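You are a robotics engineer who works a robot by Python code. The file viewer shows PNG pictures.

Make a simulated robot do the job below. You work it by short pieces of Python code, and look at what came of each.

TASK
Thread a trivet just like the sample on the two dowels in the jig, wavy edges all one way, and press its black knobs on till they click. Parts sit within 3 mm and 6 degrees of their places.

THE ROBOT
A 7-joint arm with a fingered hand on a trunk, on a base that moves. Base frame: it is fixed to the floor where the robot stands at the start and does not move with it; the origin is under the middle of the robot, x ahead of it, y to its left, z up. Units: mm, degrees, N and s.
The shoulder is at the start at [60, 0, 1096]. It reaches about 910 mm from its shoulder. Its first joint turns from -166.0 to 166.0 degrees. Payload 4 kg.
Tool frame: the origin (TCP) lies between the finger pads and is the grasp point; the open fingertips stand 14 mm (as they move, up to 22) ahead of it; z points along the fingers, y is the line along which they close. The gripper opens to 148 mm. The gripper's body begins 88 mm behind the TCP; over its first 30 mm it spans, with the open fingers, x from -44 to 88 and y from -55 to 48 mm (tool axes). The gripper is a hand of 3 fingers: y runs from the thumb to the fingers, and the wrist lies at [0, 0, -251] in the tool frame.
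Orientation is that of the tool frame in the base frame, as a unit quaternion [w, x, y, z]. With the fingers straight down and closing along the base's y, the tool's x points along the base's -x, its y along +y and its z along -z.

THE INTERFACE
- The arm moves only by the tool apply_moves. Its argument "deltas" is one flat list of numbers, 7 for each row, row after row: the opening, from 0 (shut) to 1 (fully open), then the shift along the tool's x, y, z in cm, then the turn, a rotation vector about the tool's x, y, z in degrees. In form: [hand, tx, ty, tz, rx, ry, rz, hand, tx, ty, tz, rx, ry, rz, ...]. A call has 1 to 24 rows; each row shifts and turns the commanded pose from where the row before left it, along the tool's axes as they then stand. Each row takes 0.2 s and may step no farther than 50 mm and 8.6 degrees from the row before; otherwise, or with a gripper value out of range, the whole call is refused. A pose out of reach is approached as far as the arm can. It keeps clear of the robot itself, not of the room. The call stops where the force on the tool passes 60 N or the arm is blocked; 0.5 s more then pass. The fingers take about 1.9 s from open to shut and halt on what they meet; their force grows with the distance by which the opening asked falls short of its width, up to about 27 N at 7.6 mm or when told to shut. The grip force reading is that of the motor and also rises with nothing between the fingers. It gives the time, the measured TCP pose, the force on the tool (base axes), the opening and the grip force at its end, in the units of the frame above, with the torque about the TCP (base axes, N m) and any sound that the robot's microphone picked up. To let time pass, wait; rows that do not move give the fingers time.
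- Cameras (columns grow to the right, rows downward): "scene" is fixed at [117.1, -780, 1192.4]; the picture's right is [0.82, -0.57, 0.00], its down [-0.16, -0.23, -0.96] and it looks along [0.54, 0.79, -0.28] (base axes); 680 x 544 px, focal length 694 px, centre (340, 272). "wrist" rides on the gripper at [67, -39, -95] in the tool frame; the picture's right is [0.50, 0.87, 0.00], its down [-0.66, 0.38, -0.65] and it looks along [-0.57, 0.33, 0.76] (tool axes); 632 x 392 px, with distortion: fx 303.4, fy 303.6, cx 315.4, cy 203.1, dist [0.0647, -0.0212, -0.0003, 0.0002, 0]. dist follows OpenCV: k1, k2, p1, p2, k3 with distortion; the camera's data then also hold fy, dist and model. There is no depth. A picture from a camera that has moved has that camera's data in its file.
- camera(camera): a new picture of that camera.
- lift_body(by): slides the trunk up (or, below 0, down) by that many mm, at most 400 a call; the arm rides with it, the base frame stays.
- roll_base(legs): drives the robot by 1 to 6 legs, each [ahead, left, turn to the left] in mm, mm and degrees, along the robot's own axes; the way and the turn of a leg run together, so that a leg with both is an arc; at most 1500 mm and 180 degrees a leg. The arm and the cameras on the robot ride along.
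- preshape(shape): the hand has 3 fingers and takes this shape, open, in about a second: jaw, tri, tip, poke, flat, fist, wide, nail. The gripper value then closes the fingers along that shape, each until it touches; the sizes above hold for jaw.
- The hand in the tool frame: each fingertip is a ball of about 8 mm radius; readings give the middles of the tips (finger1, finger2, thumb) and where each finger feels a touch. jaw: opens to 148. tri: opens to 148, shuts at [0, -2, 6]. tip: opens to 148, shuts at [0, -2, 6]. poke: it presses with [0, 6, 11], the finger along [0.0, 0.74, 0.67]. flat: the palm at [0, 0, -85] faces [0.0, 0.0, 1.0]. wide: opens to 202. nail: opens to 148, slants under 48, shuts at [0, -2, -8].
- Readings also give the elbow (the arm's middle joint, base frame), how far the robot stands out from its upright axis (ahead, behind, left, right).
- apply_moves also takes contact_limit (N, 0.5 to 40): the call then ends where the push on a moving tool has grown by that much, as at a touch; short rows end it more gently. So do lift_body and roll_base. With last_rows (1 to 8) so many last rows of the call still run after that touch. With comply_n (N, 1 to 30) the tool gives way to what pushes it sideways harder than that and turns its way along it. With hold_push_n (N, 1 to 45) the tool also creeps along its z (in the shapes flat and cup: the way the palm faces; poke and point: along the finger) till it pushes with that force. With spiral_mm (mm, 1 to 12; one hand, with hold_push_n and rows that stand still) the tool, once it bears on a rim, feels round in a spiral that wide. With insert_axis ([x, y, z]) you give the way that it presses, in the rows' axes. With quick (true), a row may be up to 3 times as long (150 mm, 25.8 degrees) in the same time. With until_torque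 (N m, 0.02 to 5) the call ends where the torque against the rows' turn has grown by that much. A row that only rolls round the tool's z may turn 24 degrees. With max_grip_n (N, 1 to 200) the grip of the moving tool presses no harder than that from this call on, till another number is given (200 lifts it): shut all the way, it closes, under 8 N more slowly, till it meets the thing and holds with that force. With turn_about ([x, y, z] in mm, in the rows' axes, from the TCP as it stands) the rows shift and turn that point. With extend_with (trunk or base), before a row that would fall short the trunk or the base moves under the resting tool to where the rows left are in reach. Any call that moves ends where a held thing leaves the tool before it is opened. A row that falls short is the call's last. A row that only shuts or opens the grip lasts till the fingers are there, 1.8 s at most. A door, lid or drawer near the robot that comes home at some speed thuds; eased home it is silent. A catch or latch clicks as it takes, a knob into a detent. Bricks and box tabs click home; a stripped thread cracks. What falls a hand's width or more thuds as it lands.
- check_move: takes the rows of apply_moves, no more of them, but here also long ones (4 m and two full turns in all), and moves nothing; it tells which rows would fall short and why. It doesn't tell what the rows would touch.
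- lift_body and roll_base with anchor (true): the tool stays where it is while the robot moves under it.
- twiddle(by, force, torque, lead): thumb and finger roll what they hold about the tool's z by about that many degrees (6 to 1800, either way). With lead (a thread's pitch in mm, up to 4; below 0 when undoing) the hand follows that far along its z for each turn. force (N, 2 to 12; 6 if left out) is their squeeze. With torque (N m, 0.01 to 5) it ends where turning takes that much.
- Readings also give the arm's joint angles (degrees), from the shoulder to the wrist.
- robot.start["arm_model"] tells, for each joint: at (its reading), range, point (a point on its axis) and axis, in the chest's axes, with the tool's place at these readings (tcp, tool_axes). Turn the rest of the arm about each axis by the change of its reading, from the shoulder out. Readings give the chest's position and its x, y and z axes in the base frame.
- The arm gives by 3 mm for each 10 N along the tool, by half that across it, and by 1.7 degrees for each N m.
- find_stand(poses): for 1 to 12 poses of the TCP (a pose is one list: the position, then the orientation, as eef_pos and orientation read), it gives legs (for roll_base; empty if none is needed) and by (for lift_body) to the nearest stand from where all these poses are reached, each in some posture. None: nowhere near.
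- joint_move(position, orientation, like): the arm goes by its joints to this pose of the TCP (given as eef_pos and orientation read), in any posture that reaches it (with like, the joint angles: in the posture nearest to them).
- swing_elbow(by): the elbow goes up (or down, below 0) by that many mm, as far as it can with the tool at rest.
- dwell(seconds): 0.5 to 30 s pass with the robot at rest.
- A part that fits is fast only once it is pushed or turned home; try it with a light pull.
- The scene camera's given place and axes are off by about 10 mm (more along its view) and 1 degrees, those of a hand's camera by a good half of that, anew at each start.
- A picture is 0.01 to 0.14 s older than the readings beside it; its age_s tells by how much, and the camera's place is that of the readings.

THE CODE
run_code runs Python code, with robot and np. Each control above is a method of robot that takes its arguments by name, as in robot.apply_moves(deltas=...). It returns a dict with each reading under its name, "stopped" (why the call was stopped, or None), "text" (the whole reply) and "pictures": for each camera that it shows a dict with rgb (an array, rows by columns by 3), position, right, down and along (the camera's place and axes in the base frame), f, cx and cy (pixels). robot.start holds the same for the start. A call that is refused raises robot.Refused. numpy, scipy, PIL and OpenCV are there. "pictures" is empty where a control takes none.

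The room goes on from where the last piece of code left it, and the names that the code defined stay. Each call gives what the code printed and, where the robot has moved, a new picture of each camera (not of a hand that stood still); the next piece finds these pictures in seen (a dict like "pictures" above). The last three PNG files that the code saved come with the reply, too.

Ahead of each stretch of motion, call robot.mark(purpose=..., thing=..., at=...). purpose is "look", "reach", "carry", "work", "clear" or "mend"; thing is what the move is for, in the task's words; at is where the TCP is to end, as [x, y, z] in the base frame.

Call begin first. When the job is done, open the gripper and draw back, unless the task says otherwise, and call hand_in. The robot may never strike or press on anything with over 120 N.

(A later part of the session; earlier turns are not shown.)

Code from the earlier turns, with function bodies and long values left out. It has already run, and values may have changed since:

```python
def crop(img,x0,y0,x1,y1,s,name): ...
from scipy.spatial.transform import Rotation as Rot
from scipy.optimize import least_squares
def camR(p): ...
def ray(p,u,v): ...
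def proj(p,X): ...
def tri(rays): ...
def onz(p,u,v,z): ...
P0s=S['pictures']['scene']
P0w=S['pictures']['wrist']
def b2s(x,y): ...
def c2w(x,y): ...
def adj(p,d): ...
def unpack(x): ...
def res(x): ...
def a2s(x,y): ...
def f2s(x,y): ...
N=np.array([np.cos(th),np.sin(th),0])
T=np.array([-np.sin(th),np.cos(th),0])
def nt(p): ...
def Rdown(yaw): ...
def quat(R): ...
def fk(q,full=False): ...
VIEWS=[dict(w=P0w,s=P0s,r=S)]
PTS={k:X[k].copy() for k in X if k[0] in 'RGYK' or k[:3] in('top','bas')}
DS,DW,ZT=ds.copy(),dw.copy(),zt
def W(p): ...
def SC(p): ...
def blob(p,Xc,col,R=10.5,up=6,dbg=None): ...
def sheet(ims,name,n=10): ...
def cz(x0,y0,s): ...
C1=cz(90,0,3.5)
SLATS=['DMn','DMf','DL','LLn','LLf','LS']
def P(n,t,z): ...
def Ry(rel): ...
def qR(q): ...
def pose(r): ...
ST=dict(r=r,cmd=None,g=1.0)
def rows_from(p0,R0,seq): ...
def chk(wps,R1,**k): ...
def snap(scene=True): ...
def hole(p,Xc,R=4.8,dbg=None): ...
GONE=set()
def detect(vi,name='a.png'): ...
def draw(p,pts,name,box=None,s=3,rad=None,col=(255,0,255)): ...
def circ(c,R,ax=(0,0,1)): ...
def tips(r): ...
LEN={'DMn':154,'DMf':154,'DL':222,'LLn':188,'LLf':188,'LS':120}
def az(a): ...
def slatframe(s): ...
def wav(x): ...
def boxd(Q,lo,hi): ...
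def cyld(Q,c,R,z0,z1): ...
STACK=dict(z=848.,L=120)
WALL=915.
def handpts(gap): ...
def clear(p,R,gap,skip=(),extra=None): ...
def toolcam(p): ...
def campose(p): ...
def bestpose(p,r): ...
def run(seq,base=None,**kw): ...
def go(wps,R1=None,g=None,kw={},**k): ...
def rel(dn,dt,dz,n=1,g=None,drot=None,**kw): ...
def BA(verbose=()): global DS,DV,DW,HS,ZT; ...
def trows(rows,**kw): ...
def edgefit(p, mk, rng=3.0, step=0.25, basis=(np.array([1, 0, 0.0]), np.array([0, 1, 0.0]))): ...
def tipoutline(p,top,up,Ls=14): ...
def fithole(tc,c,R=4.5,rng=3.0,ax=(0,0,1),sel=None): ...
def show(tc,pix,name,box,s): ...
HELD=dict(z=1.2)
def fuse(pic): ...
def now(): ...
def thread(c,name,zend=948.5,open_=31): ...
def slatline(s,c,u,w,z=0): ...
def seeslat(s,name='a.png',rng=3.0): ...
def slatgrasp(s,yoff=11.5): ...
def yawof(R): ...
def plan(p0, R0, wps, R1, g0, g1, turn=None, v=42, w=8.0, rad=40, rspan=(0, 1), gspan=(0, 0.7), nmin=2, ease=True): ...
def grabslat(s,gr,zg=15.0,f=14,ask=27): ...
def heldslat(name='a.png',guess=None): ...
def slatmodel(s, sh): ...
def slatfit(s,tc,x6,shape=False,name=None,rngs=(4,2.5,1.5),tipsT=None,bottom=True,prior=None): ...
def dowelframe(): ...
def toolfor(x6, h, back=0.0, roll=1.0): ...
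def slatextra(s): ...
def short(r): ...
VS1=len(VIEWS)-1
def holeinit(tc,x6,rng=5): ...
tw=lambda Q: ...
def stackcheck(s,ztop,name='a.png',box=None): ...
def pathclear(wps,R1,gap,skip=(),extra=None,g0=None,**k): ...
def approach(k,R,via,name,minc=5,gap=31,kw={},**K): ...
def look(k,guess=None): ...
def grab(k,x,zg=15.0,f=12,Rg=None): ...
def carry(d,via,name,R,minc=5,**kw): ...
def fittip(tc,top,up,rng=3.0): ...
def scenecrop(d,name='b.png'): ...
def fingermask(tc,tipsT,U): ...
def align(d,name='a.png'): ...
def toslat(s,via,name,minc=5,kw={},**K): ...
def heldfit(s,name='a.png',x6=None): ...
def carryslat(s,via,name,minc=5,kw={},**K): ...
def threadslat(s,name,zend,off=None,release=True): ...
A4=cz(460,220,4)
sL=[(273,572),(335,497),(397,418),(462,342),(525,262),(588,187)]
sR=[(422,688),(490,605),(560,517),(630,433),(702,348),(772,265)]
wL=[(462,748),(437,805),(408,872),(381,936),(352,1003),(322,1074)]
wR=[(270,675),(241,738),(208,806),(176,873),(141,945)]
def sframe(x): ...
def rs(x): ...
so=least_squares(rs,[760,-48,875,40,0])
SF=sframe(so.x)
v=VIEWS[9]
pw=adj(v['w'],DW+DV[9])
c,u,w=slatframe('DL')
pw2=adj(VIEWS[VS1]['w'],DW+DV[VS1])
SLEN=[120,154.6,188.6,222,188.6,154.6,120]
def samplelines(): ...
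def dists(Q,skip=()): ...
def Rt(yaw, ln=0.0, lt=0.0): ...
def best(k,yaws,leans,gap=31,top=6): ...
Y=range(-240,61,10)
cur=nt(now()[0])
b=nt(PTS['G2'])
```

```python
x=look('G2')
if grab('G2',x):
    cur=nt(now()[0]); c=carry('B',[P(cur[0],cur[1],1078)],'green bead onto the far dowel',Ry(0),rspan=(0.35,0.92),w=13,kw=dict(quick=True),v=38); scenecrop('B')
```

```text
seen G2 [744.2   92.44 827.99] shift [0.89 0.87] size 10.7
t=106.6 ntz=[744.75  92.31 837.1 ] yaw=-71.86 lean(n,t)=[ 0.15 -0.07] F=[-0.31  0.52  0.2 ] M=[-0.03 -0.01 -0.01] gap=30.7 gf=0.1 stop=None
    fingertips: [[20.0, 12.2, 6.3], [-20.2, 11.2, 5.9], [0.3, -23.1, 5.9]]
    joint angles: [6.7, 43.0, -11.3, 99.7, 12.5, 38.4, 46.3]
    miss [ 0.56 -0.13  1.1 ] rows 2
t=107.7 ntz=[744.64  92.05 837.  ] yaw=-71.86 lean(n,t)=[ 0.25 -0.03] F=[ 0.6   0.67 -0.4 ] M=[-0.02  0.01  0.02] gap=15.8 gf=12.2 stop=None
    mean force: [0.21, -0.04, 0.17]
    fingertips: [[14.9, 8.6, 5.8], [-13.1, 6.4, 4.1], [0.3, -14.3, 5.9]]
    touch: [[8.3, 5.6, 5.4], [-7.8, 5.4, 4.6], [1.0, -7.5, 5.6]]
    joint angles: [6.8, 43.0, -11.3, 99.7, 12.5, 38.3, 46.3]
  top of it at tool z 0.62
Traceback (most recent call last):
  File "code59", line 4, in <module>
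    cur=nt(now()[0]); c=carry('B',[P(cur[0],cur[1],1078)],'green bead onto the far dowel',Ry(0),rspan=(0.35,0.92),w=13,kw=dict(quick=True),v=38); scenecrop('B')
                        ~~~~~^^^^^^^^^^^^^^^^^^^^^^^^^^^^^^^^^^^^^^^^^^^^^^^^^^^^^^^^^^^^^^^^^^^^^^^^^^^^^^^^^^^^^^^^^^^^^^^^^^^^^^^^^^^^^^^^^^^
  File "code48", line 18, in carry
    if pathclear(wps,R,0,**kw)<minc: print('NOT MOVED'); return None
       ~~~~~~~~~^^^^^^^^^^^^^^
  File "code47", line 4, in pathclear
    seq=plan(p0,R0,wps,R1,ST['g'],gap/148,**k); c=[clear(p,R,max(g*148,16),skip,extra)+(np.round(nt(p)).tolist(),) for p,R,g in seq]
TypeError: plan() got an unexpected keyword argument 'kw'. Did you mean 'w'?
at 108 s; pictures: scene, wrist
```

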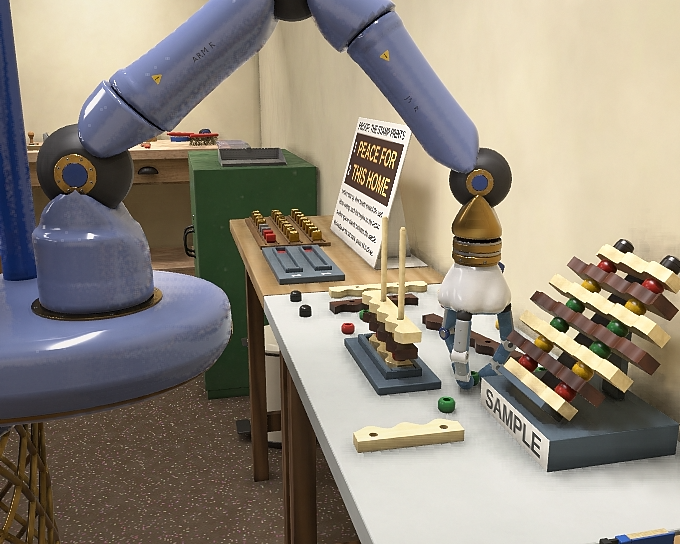

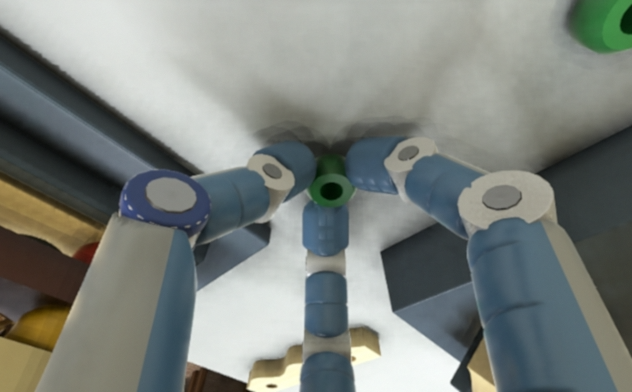

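```python
def carry(d,via,name,R,minc=5,kw={},**K):
    a=nt(PTS['top'+d]); wps=via+[P(a[0],a[1],1075),P(a[0],a[1],1062.5)]
    K.setdefault('rad',[45]*len(via)+[15]); K.setdefault('rspan',(0.15,0.9))
    if pathclear(wps,R,0,**K)<minc: print('NOT MOVED'); return None
    robot.mark(purpose="carry",thing=name,at=[float(v) for v in P(a[0],a[1],950)])
    go(wps,R,kw=kw,**K); c=align(d); scenecrop(d); return c
HELD['z']=1.0
cur=nt(now()[0]); c=carry('B',[P(cur[0],cur[1],1078)],'green bead onto the far dowel',Ry(0),rspan=(0.35,0.92),w=13,kw=dict(quick=True),v=38)
```

```text
clearance [(10.7, 'sample', [746.0, 92.0, 848.0]), (27.1, 'dowelB', [661.0, 213.0, 1062.0]), (47.5, 'dowelA', [704.0, 151.0, 1077.0])]
t=110.6 ntz=[ 659.15  213.01 1062.8 ] yaw=-0.10 lean(n,t)=[-0.22 -0.13] F=[0.07 0.35 0.1 ] M=[ 0.01 -0.01 -0.01] gap=16.2 gf=12.0 stop=None
    fingertips: [[14.4, 8.0, 5.8], [-12.1, 6.6, 5.1], [0.2, -12.4, 5.1]]
    touch: [[9.7, 6.0, 5.0], [-7.3, 5.8, 5.2], [1.5, -8.3, 5.0]]
    joint angles: [1.5, 6.7, 0.7, 109.9, -0.1, 63.6, -1.4]
    miss [-1.98  0.1   0.3 ] rows 12
  dowels used 2 offset from pose (n,t) [-0.59 -0.51] 0.31 | hole [0.2 2.3 1. ] 0.75 | correction n,t [ -1.24  -0.7  -38.58]
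at 111 s; pictures: scene, wrist, a.png, b.png
```

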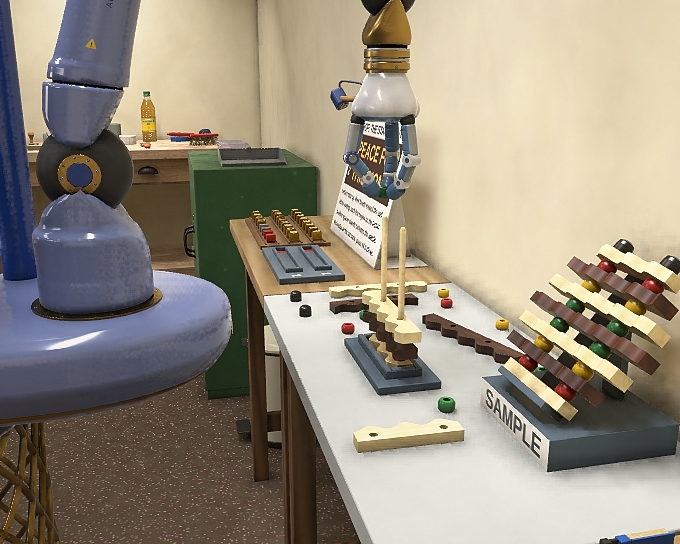

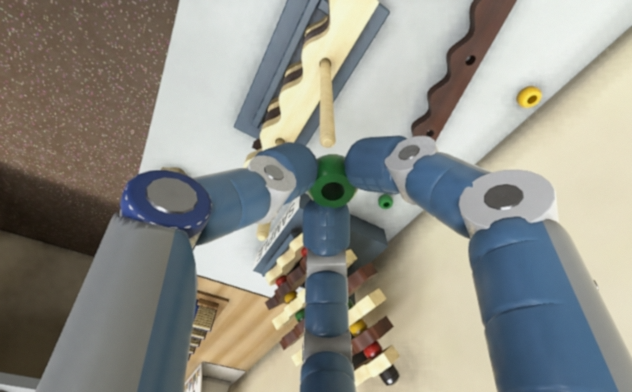

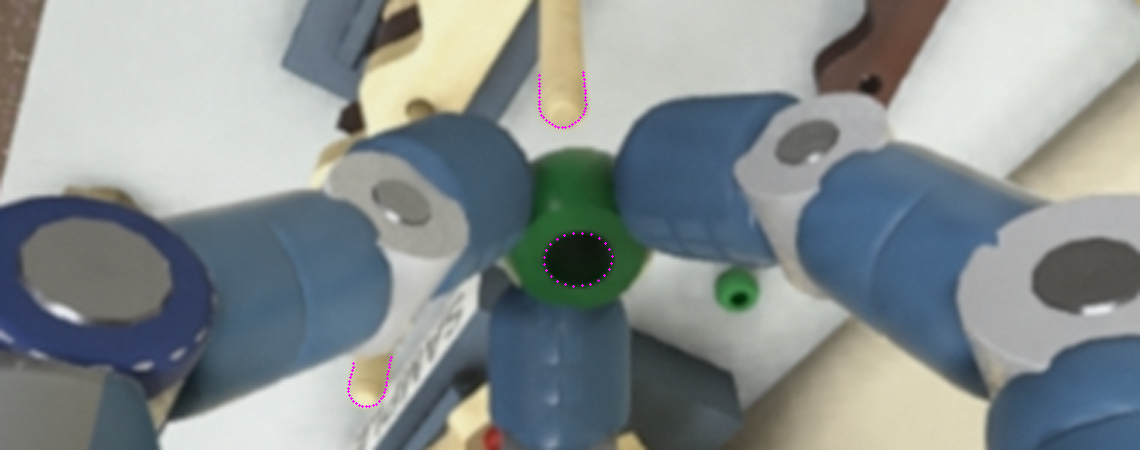

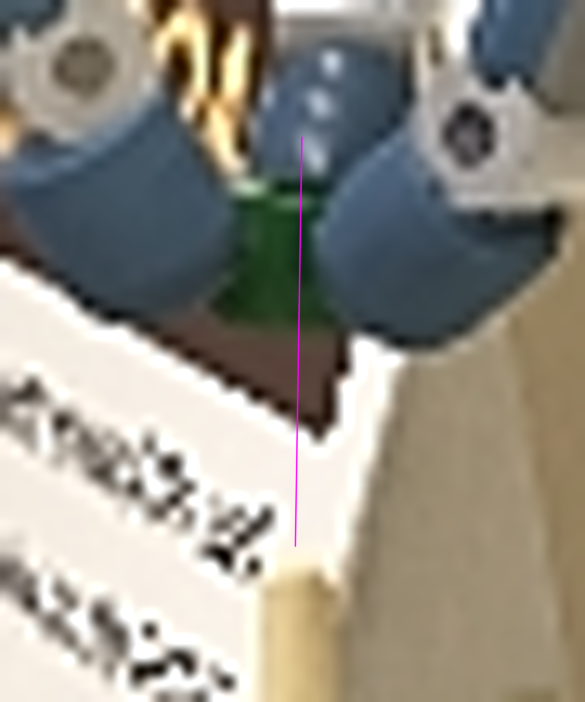

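```python
ok=thread((-1.1,-0.7),'green bead',zend=947.5); print(ok)
if ok:
    cur=nt(now()[0]); b=nt(PTS['G1'])
    x=approach('G1',Ry(3),[P(cur[0],cur[1],1068),P(b[0]-3,b[1]-6,1068)],'second green bead',rad=[25,40,20],rspan=(0.3,0.6))
```

```text
t=112.4 ntz=[ 659.33  212.01 1027.3 ] yaw=-0.09 lean(n,t)=[-0.25  0.03] F=[ 0.26  0.43 -0.8 ] M=[-0.01 -0.01  0.01] gap=15.9 gf=12.3 stop=None
    fingertips: [[14.4, 8.0, 5.8], [-12.5, 7.8, 5.5], [0.2, -12.4, 5.1]]
    touch: [[10.0, 5.9, 4.8], [-6.7, 6.1, 4.8], [2.4, -7.2, 5.5]]
    joint angles: [1.6, 9.0, 0.6, 113.7, 0.0, 57.4, -1.7]
    miss [ 0.95 -0.17  0.  ] rows 3
t=113.8 ntz=[658.69 212.29 950.1 ] yaw=-0.09 lean(n,t)=[-0.25  0.03] F=[ 0.26 -0.65  1.5 ] M=[0.02 0.01 0.02] gap=15.9 gf=11.9 stop=None
    fingertips: [[14.5, 8.9, 4.9], [-12.5, 7.8, 5.5], [0.2, -12.4, 5.1]]
    touch: [[10.5, 6.1, 5.2], [-7.4, 5.8, 4.2], [2.0, -6.7, 4.5]]
    joint angles: [1.5, 16.4, 0.6, 119.8, -0.1, 44.0, -1.6]
    miss [-0.94  0.82  2.6 ] rows 5
t=114.9 ntz=[658.76 212.64 950.4 ] yaw=-0.09 lean(n,t)=[-0.1   0.06] F=[0.19 0.61 0.3 ] M=[0.01 0.   0.02] gap=31.0 gf=0.1 stop=None
    mean force: [0.08, -0.29, 0.19]
    fingertips: [[19.8, 12.3, 6.0], [-20.6, 11.6, 6.1], [-0.5, -22.8, 5.4]]
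    joint angles: [1.5, 16.4, 0.6, 119.9, 0.0, 43.9, -1.6]
True
  clearance [(10.0, 'dowelB', [659.0, 213.0, 961.0]), (13.8, 'sample', [686.0, 26.0, 855.0]), (16.2, 'dowelA', [686.0, 26.0, 891.0])]
t=118.1 ntz=[684.69  26.87 855.2 ] yaw=3.34 lean(n,t)=[-0.12 -0.19] F=[ 0.11 -0.82  1.1 ] M=[-0.01  0.01  0.03] gap=31.7 gf=0.1 stop=None
    fingertips: [[19.9, 10.3, 6.0], [-20.6, 11.6, 6.1], [-0.5, -22.8, 5.4]]
    joint angles: [20.5, 36.4, -5.9, 107.7, 5.7, 36.3, -33.9]
    miss [-1.24  0.38  0.2 ] rows 14
  seen G1 [685.63  26.63 828.01] shift [-0.3   0.15] size 10.7
at 118 s; pictures: scene, wrist
```

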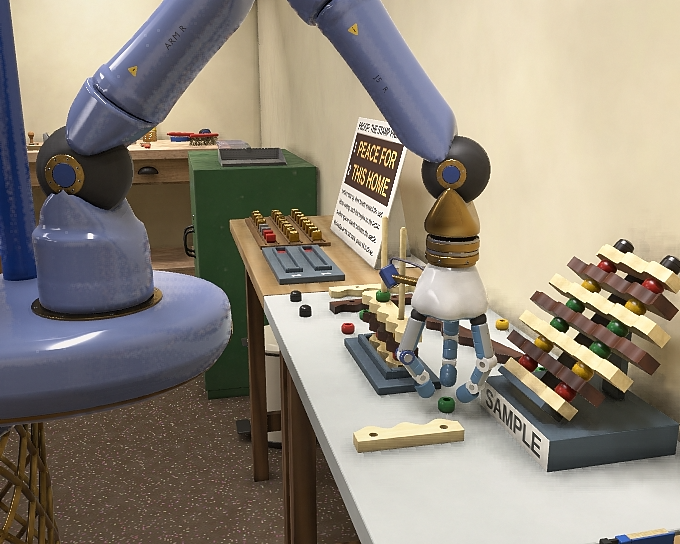

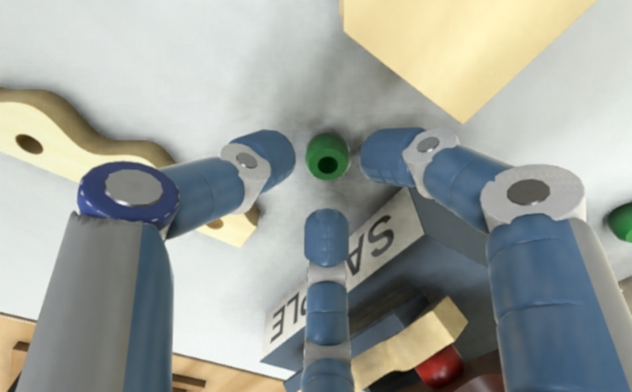

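```python
x=look('G1')
if grab('G1',x):
    cur=nt(now()[0]); c=carry('A',[P(cur[0],cur[1]-2,1078)],'green bead onto the near dowel',Ry(0),rspan=(0.6,0.92),rad=[35,15])
```

```text
seen G1 [685.73  26.6  828.01] shift [-0.2   0.12] size 10.8
t=119.2 ntz=[687.03  26.4  837.4 ] yaw=3.34 lean(n,t)=[-0.12 -0.19] F=[-0.09 -0.58 -0.3 ] M=[0.01 0.03 0.02] gap=31.7 gf=0.0 stop=None
    fingertips: [[19.9, 10.3, 6.0], [-20.6, 11.6, 6.1], [-0.5, -22.8, 5.4]]
    joint angles: [20.8, 38.9, -5.5, 107.4, 6.0, 34.0, -34.0]
    miss [ 1.29 -0.23  1.4 ] rows 2
t=120.4 ntz=[686.77  26.51 837.5 ] yaw=3.34 lean(n,t)=[-0.12 -0.19] F=[-0.11 -1.34  0.2 ] M=[ 0.02 -0.    0.  ] gap=17.1 gf=12.4 stop=None
    mean force: [0.0, -0.11, 0.23]
    fingertips: [[12.6, 7.8, 4.7], [-12.9, 6.6, 4.5], [-0.2, -16.2, 5.2]]
    touch: [[9.6, 4.6, 6.0], [-8.3, 4.1, 6.0], [0.8, -9.8, 5.3]]
    joint angles: [20.8, 38.9, -5.5, 107.4, 6.0, 34.0, -34.0]
  top of it at tool z 1.21
  clearance [(12.5, 'sample', [687.0, 27.0, 848.0]), (15.4, 'dowelA', [687.0, 27.0, 860.0])]
t=123.2 ntz=[ 660.98  131.62 1062.6 ] yaw=-0.03 lean(n,t)=[-0.03  0.16] F=[-0.15 -0.71  0.5 ] M=[0.   0.   0.01] gap=17.2 gf=12.2 stop=None
    fingertips: [[12.5, 6.7, 5.0], [-12.9, 6.6, 4.5], [-0.2, -16.2, 5.2]]
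    touch: [[8.5, 4.0, 5.1], [-8.0, 3.8, 5.1], [0.9, -10.3, 5.5]]
    joint angles: [9.6, 8.5, -3.8, 107.9, 0.8, 63.7, -14.4]
    miss [-0.54 -0.89  0.1 ] rows 11
  dowels used 1 offset from pose (n,t) [0.09 0.8 ] 0.33 | hole [-0.1  -0.7   1.21] 0.73 | correction n,t [  1.84   2.4  -36.99]
at 123 s; pictures: scene, wrist, a.png, b.png
```

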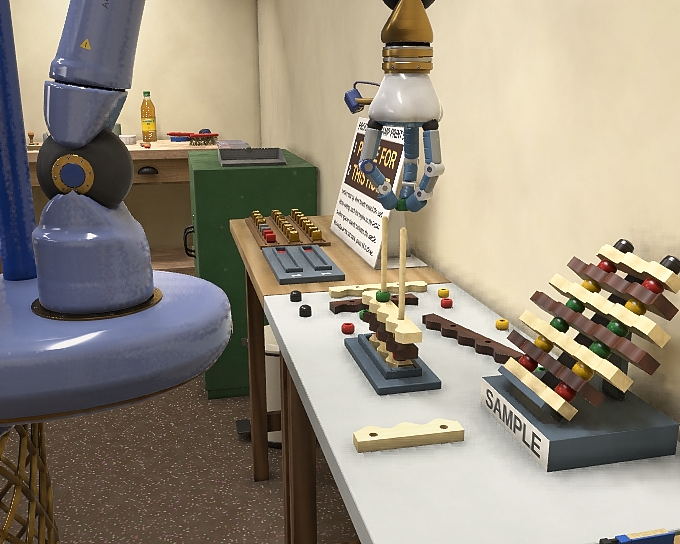

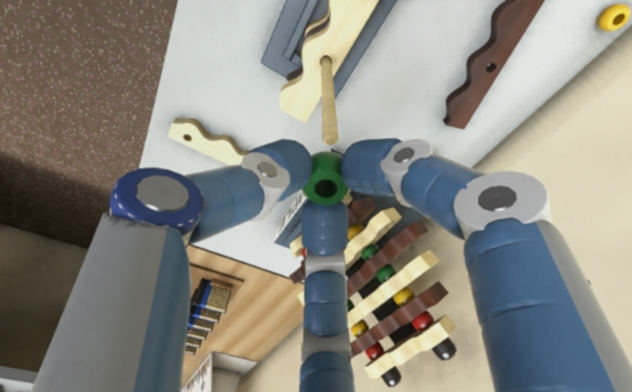

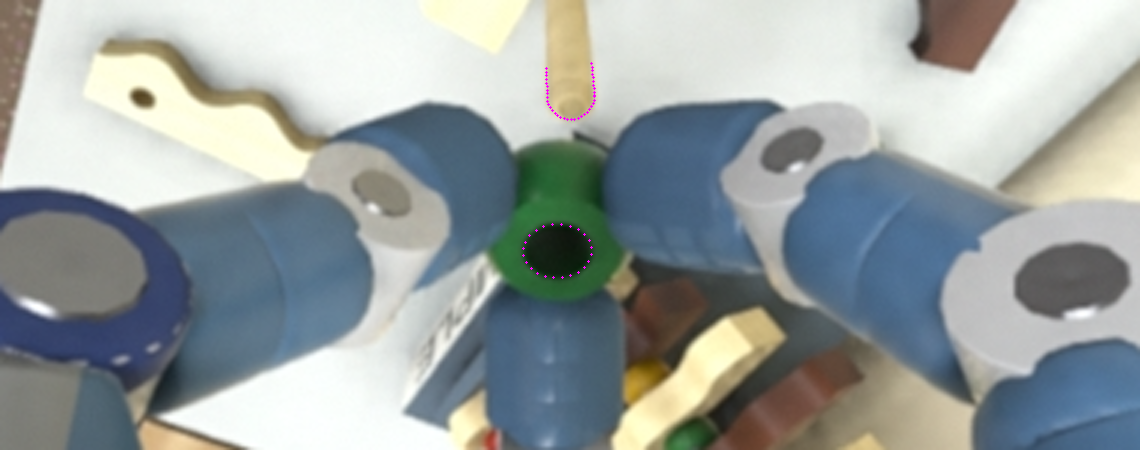

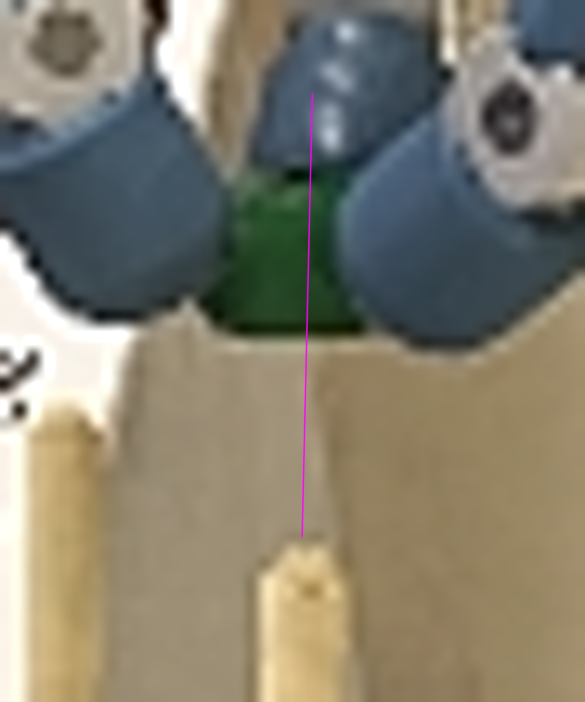

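```python
ok=thread((1.85,2.3),'green bead',zend=947.5); print(ok)
if ok:
    cur=nt(now()[0]); g_=nt(slatgrasp('DL')[0])
    gr=toslat('DL',[P(cur[0],cur[1],1085),P(g_[0]-15,g_[1],1075)],'longest dark slat',rad=[30,50,20],rspan=(0.19,0.75),gspan=(0.3,0.7),turn=-164,w=16,kw=dict(quick=True))
```

```text
t=125.0 ntz=[ 663.78  132.95 1027.8 ] yaw=-0.03 lean(n,t)=[-0.03  0.16] F=[ 0.05 -0.95 -0.1 ] M=[-0.    0.01  0.  ] gap=17.4 gf=12.3 stop=None
    fingertips: [[12.5, 6.7, 5.0], [-11.7, 6.3, 4.7], [-0.2, -16.2, 5.2]]
    touch: [[8.7, 3.0, 4.8], [-8.1, 4.5, 5.1], [0.8, -9.3, 4.7]]
    joint angles: [9.4, 11.1, -3.6, 111.2, 1.1, 57.9, -14.2]
    miss [ 1.47 -0.36  0.5 ] rows 3
t=126.5 ntz=[664.39 132.77 950.  ] yaw=-0.03 lean(n,t)=[-0.03  0.16] F=[-0.24 -1.28  0.4 ] M=[-0.02  0.01 -0.04] gap=17.2 gf=12.3 stop=None
    fingertips: [[12.5, 6.7, 5.0], [-11.7, 6.3, 4.7], [-0.2, -16.2, 5.2]]
    touch: [[9.3, 4.5, 5.1], [-8.4, 4.2, 5.3], [0.6, -10.4, 5.3]]
    joint angles: [9.7, 18.4, -3.4, 116.9, 1.8, 44.9, -14.8]
    miss [ 0.92 -0.32  2.5 ] rows 5
t=127.7 ntz=[664.52 132.71 950.  ] yaw=-0.03 lean(n,t)=[-0.03  0.16] F=[-0.   -0.54 -0.1 ] M=[-0.02  0.    0.03] gap=32.0 gf=0.1 stop=None
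    mean force: [-0.58, -0.4, 0.25]
    fingertips: [[20.1, 11.3, 5.9], [-20.2, 11.1, 6.2], [0.2, -23.1, 5.0]]
    joint angles: [9.7, 18.4, -3.4, 116.9, 1.8, 44.9, -14.9]
True
  grasp [792.5  228.54 834.93] -163.7 (34.7, 'Y4')
  clearance [(8.0, 'dowelA', [665.0, 132.0, 957.0]), (28.7, 'wall', [781.0, 228.0, 1033.0]), (54.5, 'dowelB', [712.0, 172.0, 1081.0])]
t=132.2 ntz=[792.45 229.36 856.1 ] yaw=-163.78 lean(n,t)=[-0.2  -0.41] F=[-0.11 -0.26 -0.1 ] M=[ 0.02 -0.   -0.01] gap=54.2 gf=0.0 stop=None
    fingertips: [[29.9, 17.1, 6.4], [-30.2, 18.2, 5.3], [0.0, -34.9, 5.5]]
    joint angles: [-15.1, 45.8, -19.7, 91.5, 19.1, 46.2, 150.7]
    miss [-0.05  0.82  0.1 ] rows 21
  hole 0 [816.51 193.39 834.94] shift [ 1.35 -0.32] 0.6
  hole 1 [793.15 269.23 834.92] shift [ 1.31 -0.86] 0.99
  spacing 79.36
  grasp now [793.84 227.92 834.93] -163.58
at 132 s; pictures: scene, wrist, a.png
```

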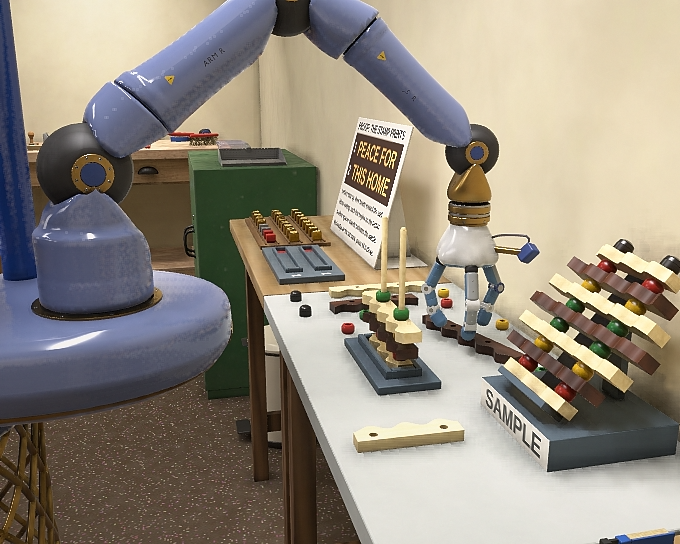

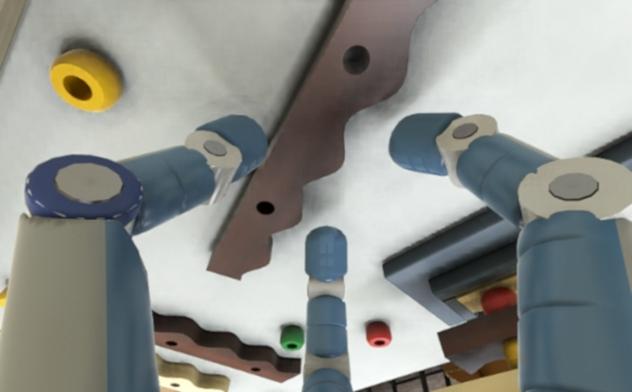

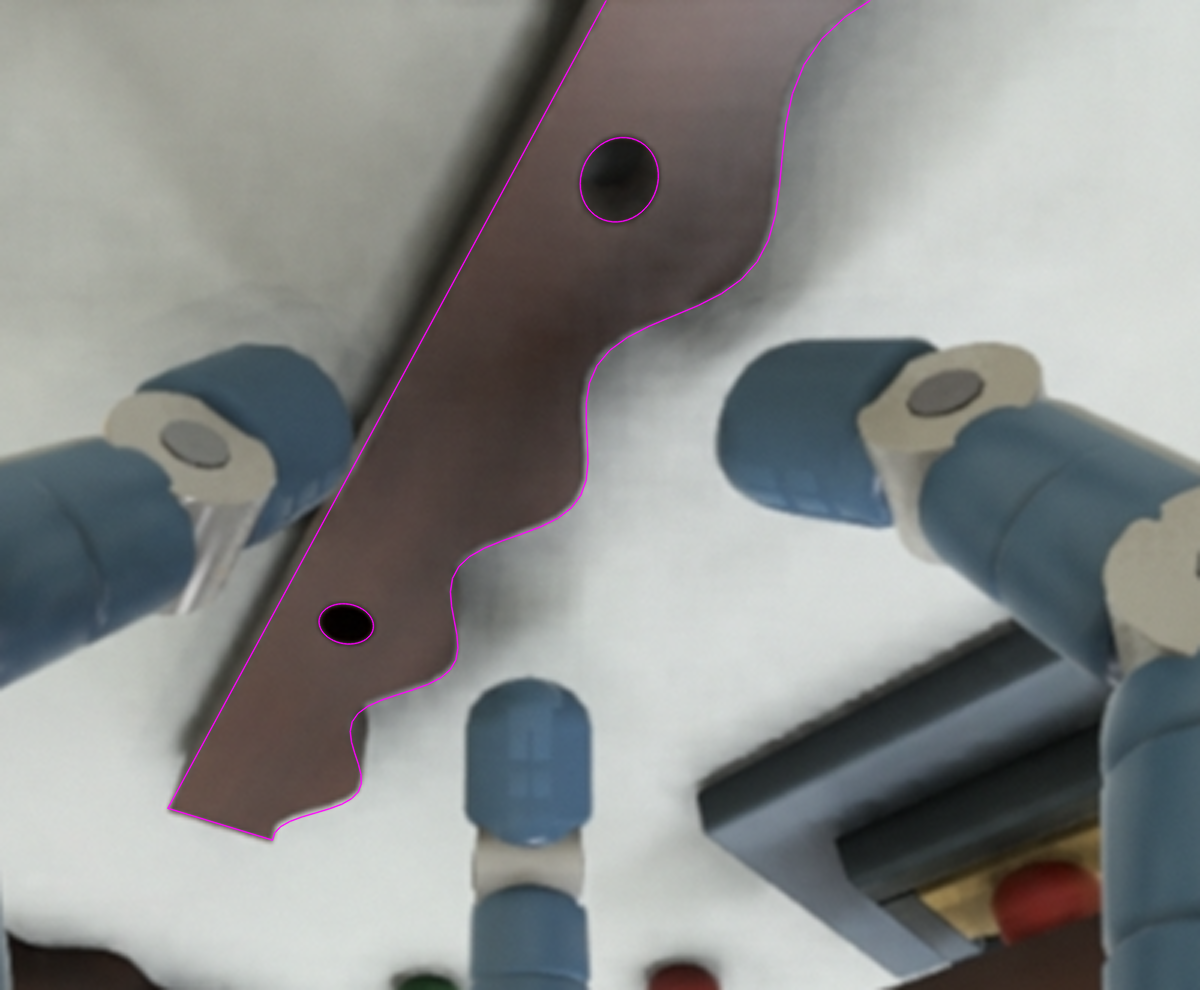

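```python
VIEWS.append(dict(w=seen['wrist'],s=seen['scene'],r=ST['r'])); VDL=len(VIEWS)-1
print('back edge',[nt(onz(W(seen['wrist']),*q,ZT)) for q in [(29,0),(0,80)]]); look('Y4')
if grabslat('DL',gr):
    x=heldfit('DL','c.png'); cur=nt(now()[0])
    x6=HELD['x'].copy(); x6[1]-=1.8; tp,tR=toolfor(x6,18,0); wps=[P(cur[0],cur[1],1075),P(nt(tp)[0]+12,nt(tp)[1]+4,1075),tp]; K=dict(rad=[50,18],rspan=(0.25,0.9),v=38)
    if pathclear(wps,tR,27,skip=('DL',),extra=slatextra('DL'),**K)>5:
        GONE.add('DL'); robot.mark(purpose="carry",thing='longest dark slat onto the dowels',at=[float(a) for a in P(653,173,948)])
        go(wps,tR,**K); x=heldfit('DL')
        p,R=now(); tc=toolcam(ST['pic']); tt=lambda Xw:(Xw-p)@R
        draw(tc,[tt(circ(np.r_[PTS['top'+k][:2],z],r_)) for k in 'AB' for z,r_ in [(917.3,4),(917.3,8.3),(960,3.9),(1000,3.9)]],'b.png',(250,0,420,170),6)
```

```text
back edge [array([903.19, 265.55, 821.  ]), array([902.46, 304.37, 821.  ])]
  seen Y4 [878.39 273.89 827.98] shift [ 1.08 -1.24] size 13.1
t=133.4 ntz=[793.67 226.83 836.3 ] yaw=-163.87 lean(n,t)=[-0.16  0.2 ] F=[ 0.06  0.13 -0.6 ] M=[ 0.01 -0.04 -0.02] gap=54.2 gf=0.1 stop=None
    fingertips: [[29.9, 17.1, 6.4], [-30.2, 18.2, 5.3], [0.0, -34.9, 5.5]]
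    joint angles: [-13.8, 48.1, -18.7, 91.1, 20.3, 44.2, 149.4]
    miss [-0.17 -1.09  0.3 ] rows 2
t=135.2 ntz=[798.86 229.22 836.8 ] yaw=-163.87 lean(n,t)=[-0.16  0.2 ] F=[-0.04 -0.45  0.1 ] M=[0.01 0.   0.  ] gap=32.1 gf=13.8 stop=None
    mean force: [-0.32, 0.02, -0.01]
    fingertips: [[12.1, 9.9, 2.8], [-12.8, 10.8, 2.6], [-0.2, -25.4, 4.6]]
    touch: [[9.6, 6.5, 5.2], [-10.6, 7.1, 5.0], [-0.1, -20.1, 4.9]]
    joint angles: [-14.0, 48.7, -18.8, 89.7, 20.3, 45.0, 149.9]
  top of it at tool z 1.1
  holes [-40.6  -8.9   1.1] [38.9 -8.9  1.1]
  fit [-1.18 -8.82  1.49 -0.79  0.02  0.06] sd [0.06 0.06 0.16 0.29 0.1  0.04] rms 0.46 n 166
  clearance [(18.4, 'dowelA', [651.0, 171.0, 1056.0]), (32.0, 'wall', [799.0, 229.0, 848.0]), (39.2, 'dowelB', [688.0, 185.0, 1075.0])]
t=138.2 ntz=[ 650.    171.92 1057.3 ] yaw=-180.09 lean(n,t)=[ 0.92 -0.07] F=[ 0.86  0.56 -0.2 ] M=[-0.   -0.02  0.01] gap=32.0 gf=13.2 stop=None
    fingertips: [[13.8, 7.8, 3.3], [-13.0, 8.7, 4.4], [-0.2, -26.8, 5.9]]
    touch: [[11.6, 2.7, 5.6], [-12.1, 4.3, 3.6], [-0.1, -21.7, 5.8]]
    joint angles: [-22.4, 5.8, -31.5, 113.2, 3.6, 60.8, 168.8]
    miss [-0.69  0.45  0.86] rows 13
  holes [-40.28 -11.06   1.5 ] [ 39.12 -11.18   1.47]
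  fit [ -1.21 -10.82   2.29  -1.54   0.07  -0.22] sd [0.07 0.05 0.15 0.29 0.09 0.04] rms 0.52 n 174
at 138 s; pictures: scene, wrist, c.png, a.png, b.png
```

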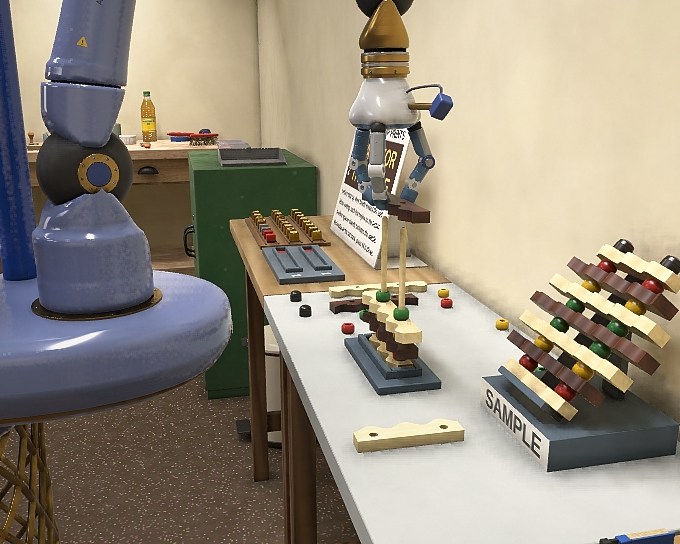

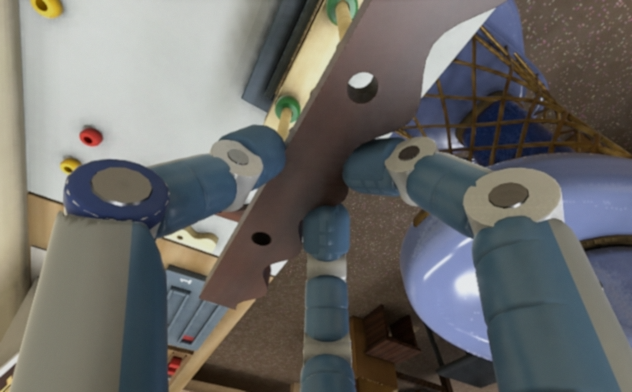

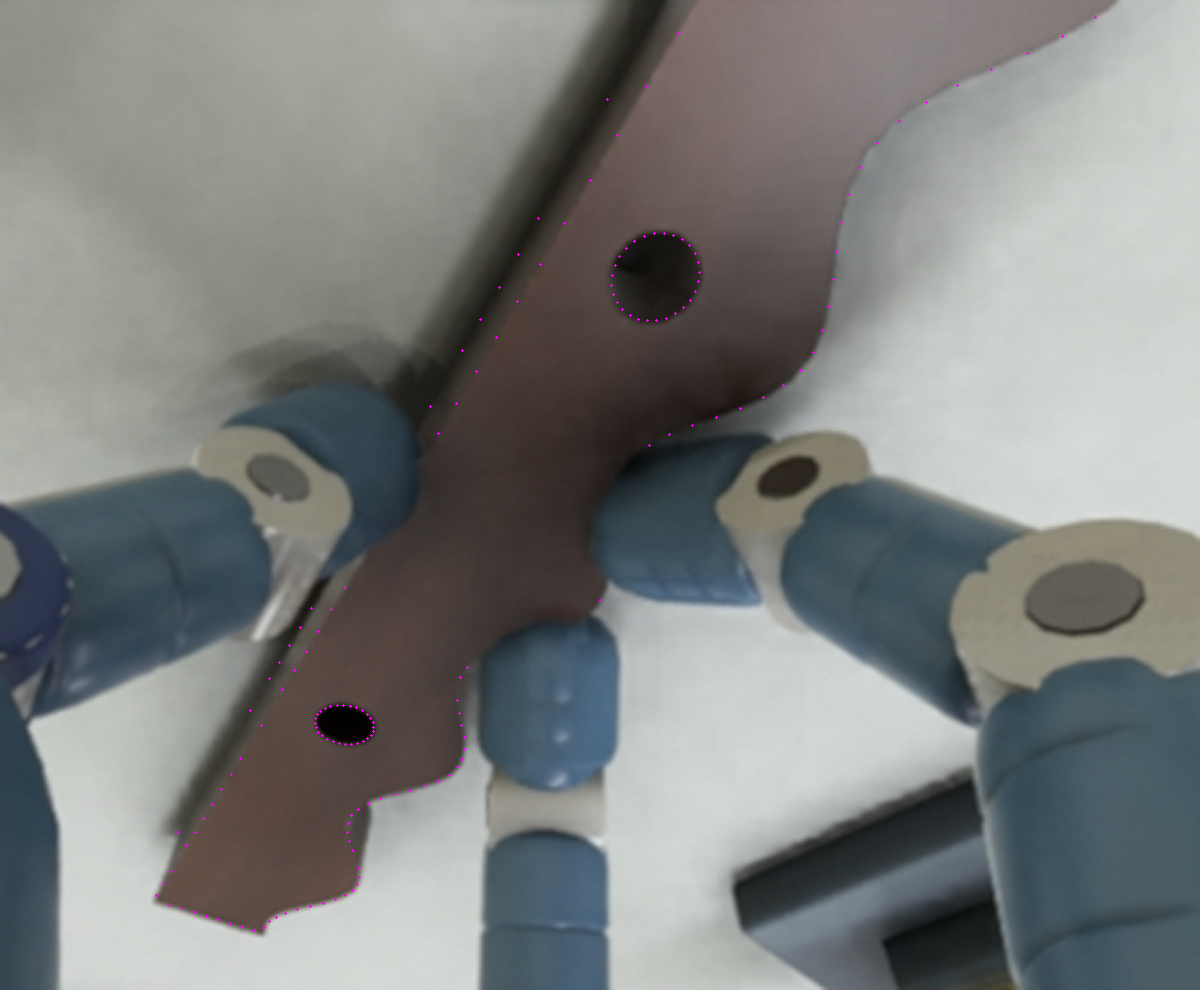

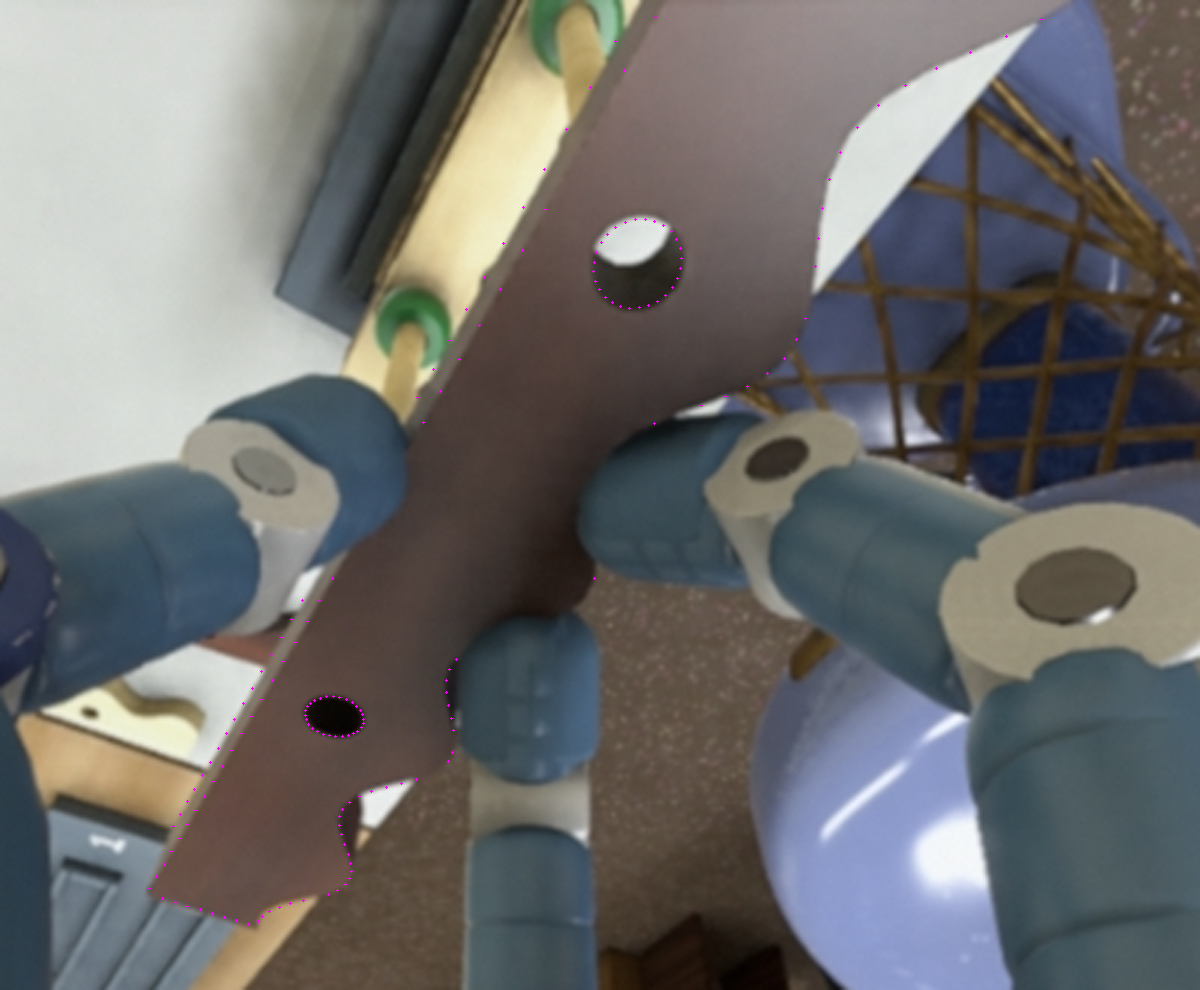

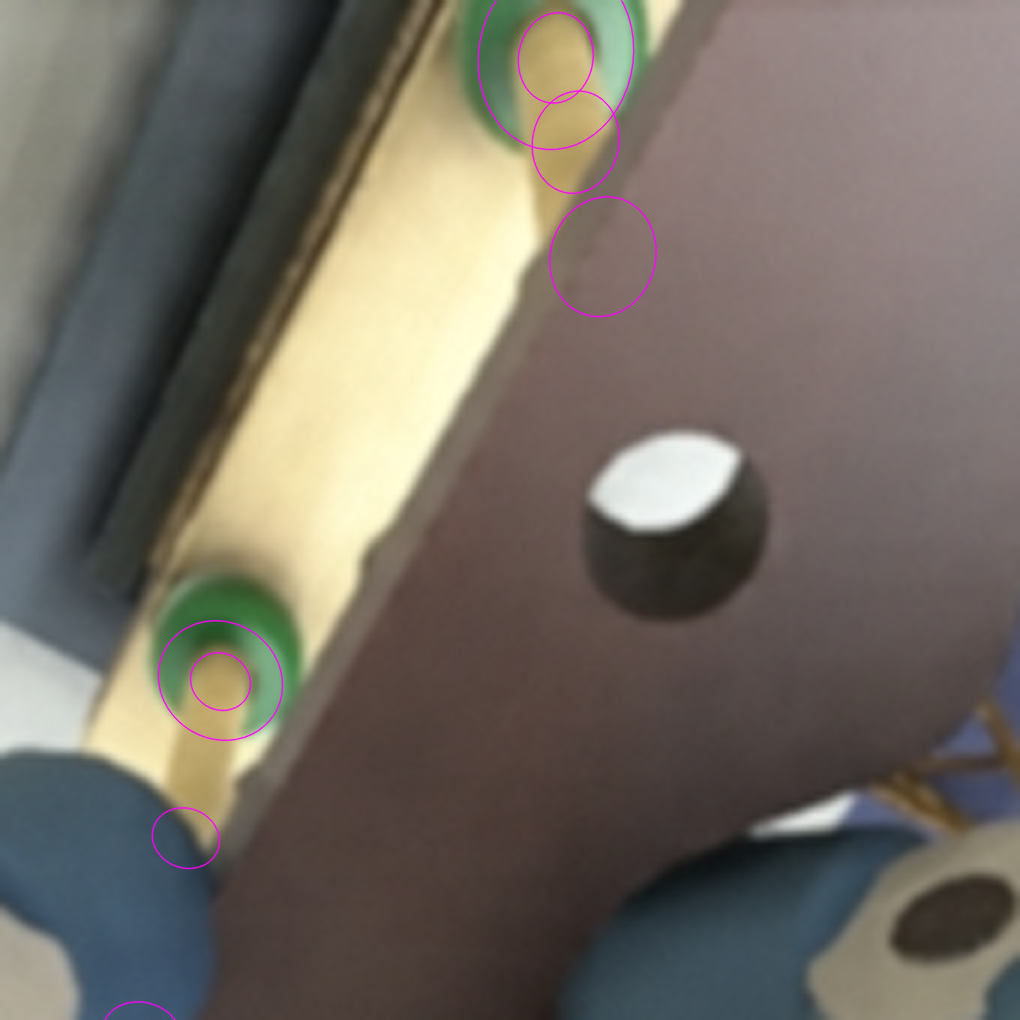

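```python
ok=threadslat('DL','longest dark slat',946,off=P(0.2,-0.3,0)); print(ok)
stackcheck('DL',931.2,'b.png')
```

```text
t=139.2 ntz=[ 651.2   171.86 1044.1 ] yaw=-180.70 lean(n,t)=[1.59 0.31] F=[-0.5   0.45 -1.2 ] M=[-0.01  0.01  0.  ] gap=31.9 gf=14.2 stop=None
    fingertips: [[13.8, 7.8, 3.3], [-13.0, 8.7, 4.4], [-0.2, -26.8, 5.9]]
    touch: [[13.3, 3.7, 5.3], [-12.1, 4.4, 3.2], [-0.2, -22.2, 6.0]]
    joint angles: [-22.0, 6.7, -31.5, 114.6, 4.7, 58.2, 168.3]
    miss [0.56 0.67 0.5 ] rows 3
  holes [-41.21 -10.77   2.34] [ 38.59 -10.68   2.25]
  fit [ -1.38 -10.76   2.36  -0.73   0.08  -0.14] sd [0.07 0.05 0.15 0.28 0.1  0.04] rms 0.51 n 173
  left to correct [-0.86 -0.85 -0.32] 0.11
t=140.6 ntz=[ 650.07  172.27 1024.2 ] yaw=-180.70 lean(n,t)=[1.59 0.31] F=[ 0.89 -0.08 -0.9 ] M=[ 0.02 -0.01 -0.01] gap=32.6 gf=14.1 stop=None
    fingertips: [[13.8, 7.8, 3.3], [-13.0, 8.7, 4.4], [0.1, -26.7, 5.2]]
    touch: [[11.4, 3.4, 4.1], [-11.8, 3.9, 3.4], [0.5, -22.0, 4.7]]
    joint angles: [-21.5, 8.3, -31.3, 116.9, 6.0, 54.6, 167.0]
    miss [-0.78  0.91  0.06] rows 3
t=142.3 ntz=[650.92 171.21 945.9 ] yaw=-180.70 lean(n,t)=[1.59 0.31] F=[-0.11 -0.26 -1.1 ] M=[ 0.01 -0.02  0.02] gap=32.7 gf=14.4 stop=None
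    fingertips: [[13.8, 7.8, 3.3], [-13.0, 8.7, 4.4], [0.1, -26.7, 5.2]]
    touch: [[11.6, 3.2, 3.6], [-12.1, 4.5, 4.0], [0.2, -22.0, 4.9]]
    joint angles: [-18.2, 17.1, -29.2, 122.6, 13.3, 41.6, 160.3]
    miss [ 0.76 -0.93 -0.1 ] rows 6
t=143.8 ntz=[650.7  171.23 946.3 ] yaw=-180.70 lean(n,t)=[1.59 0.31] F=[0.56 1.3  0.3 ] M=[ 0.03 -0.02 -0.01] gap=49.5 gf=0.1 stop=None
    mean force: [-0.05, 0.17, -0.1]
    fingertips: [[28.1, 16.1, 5.6], [-28.5, 16.1, 6.2], [-0.3, -33.3, 6.6]]
    joint angles: [-18.2, 17.0, -29.2, 122.6, 13.3, 41.6, 160.3]
True
at 144 s; pictures: scene, wrist, a.png, b.png
```

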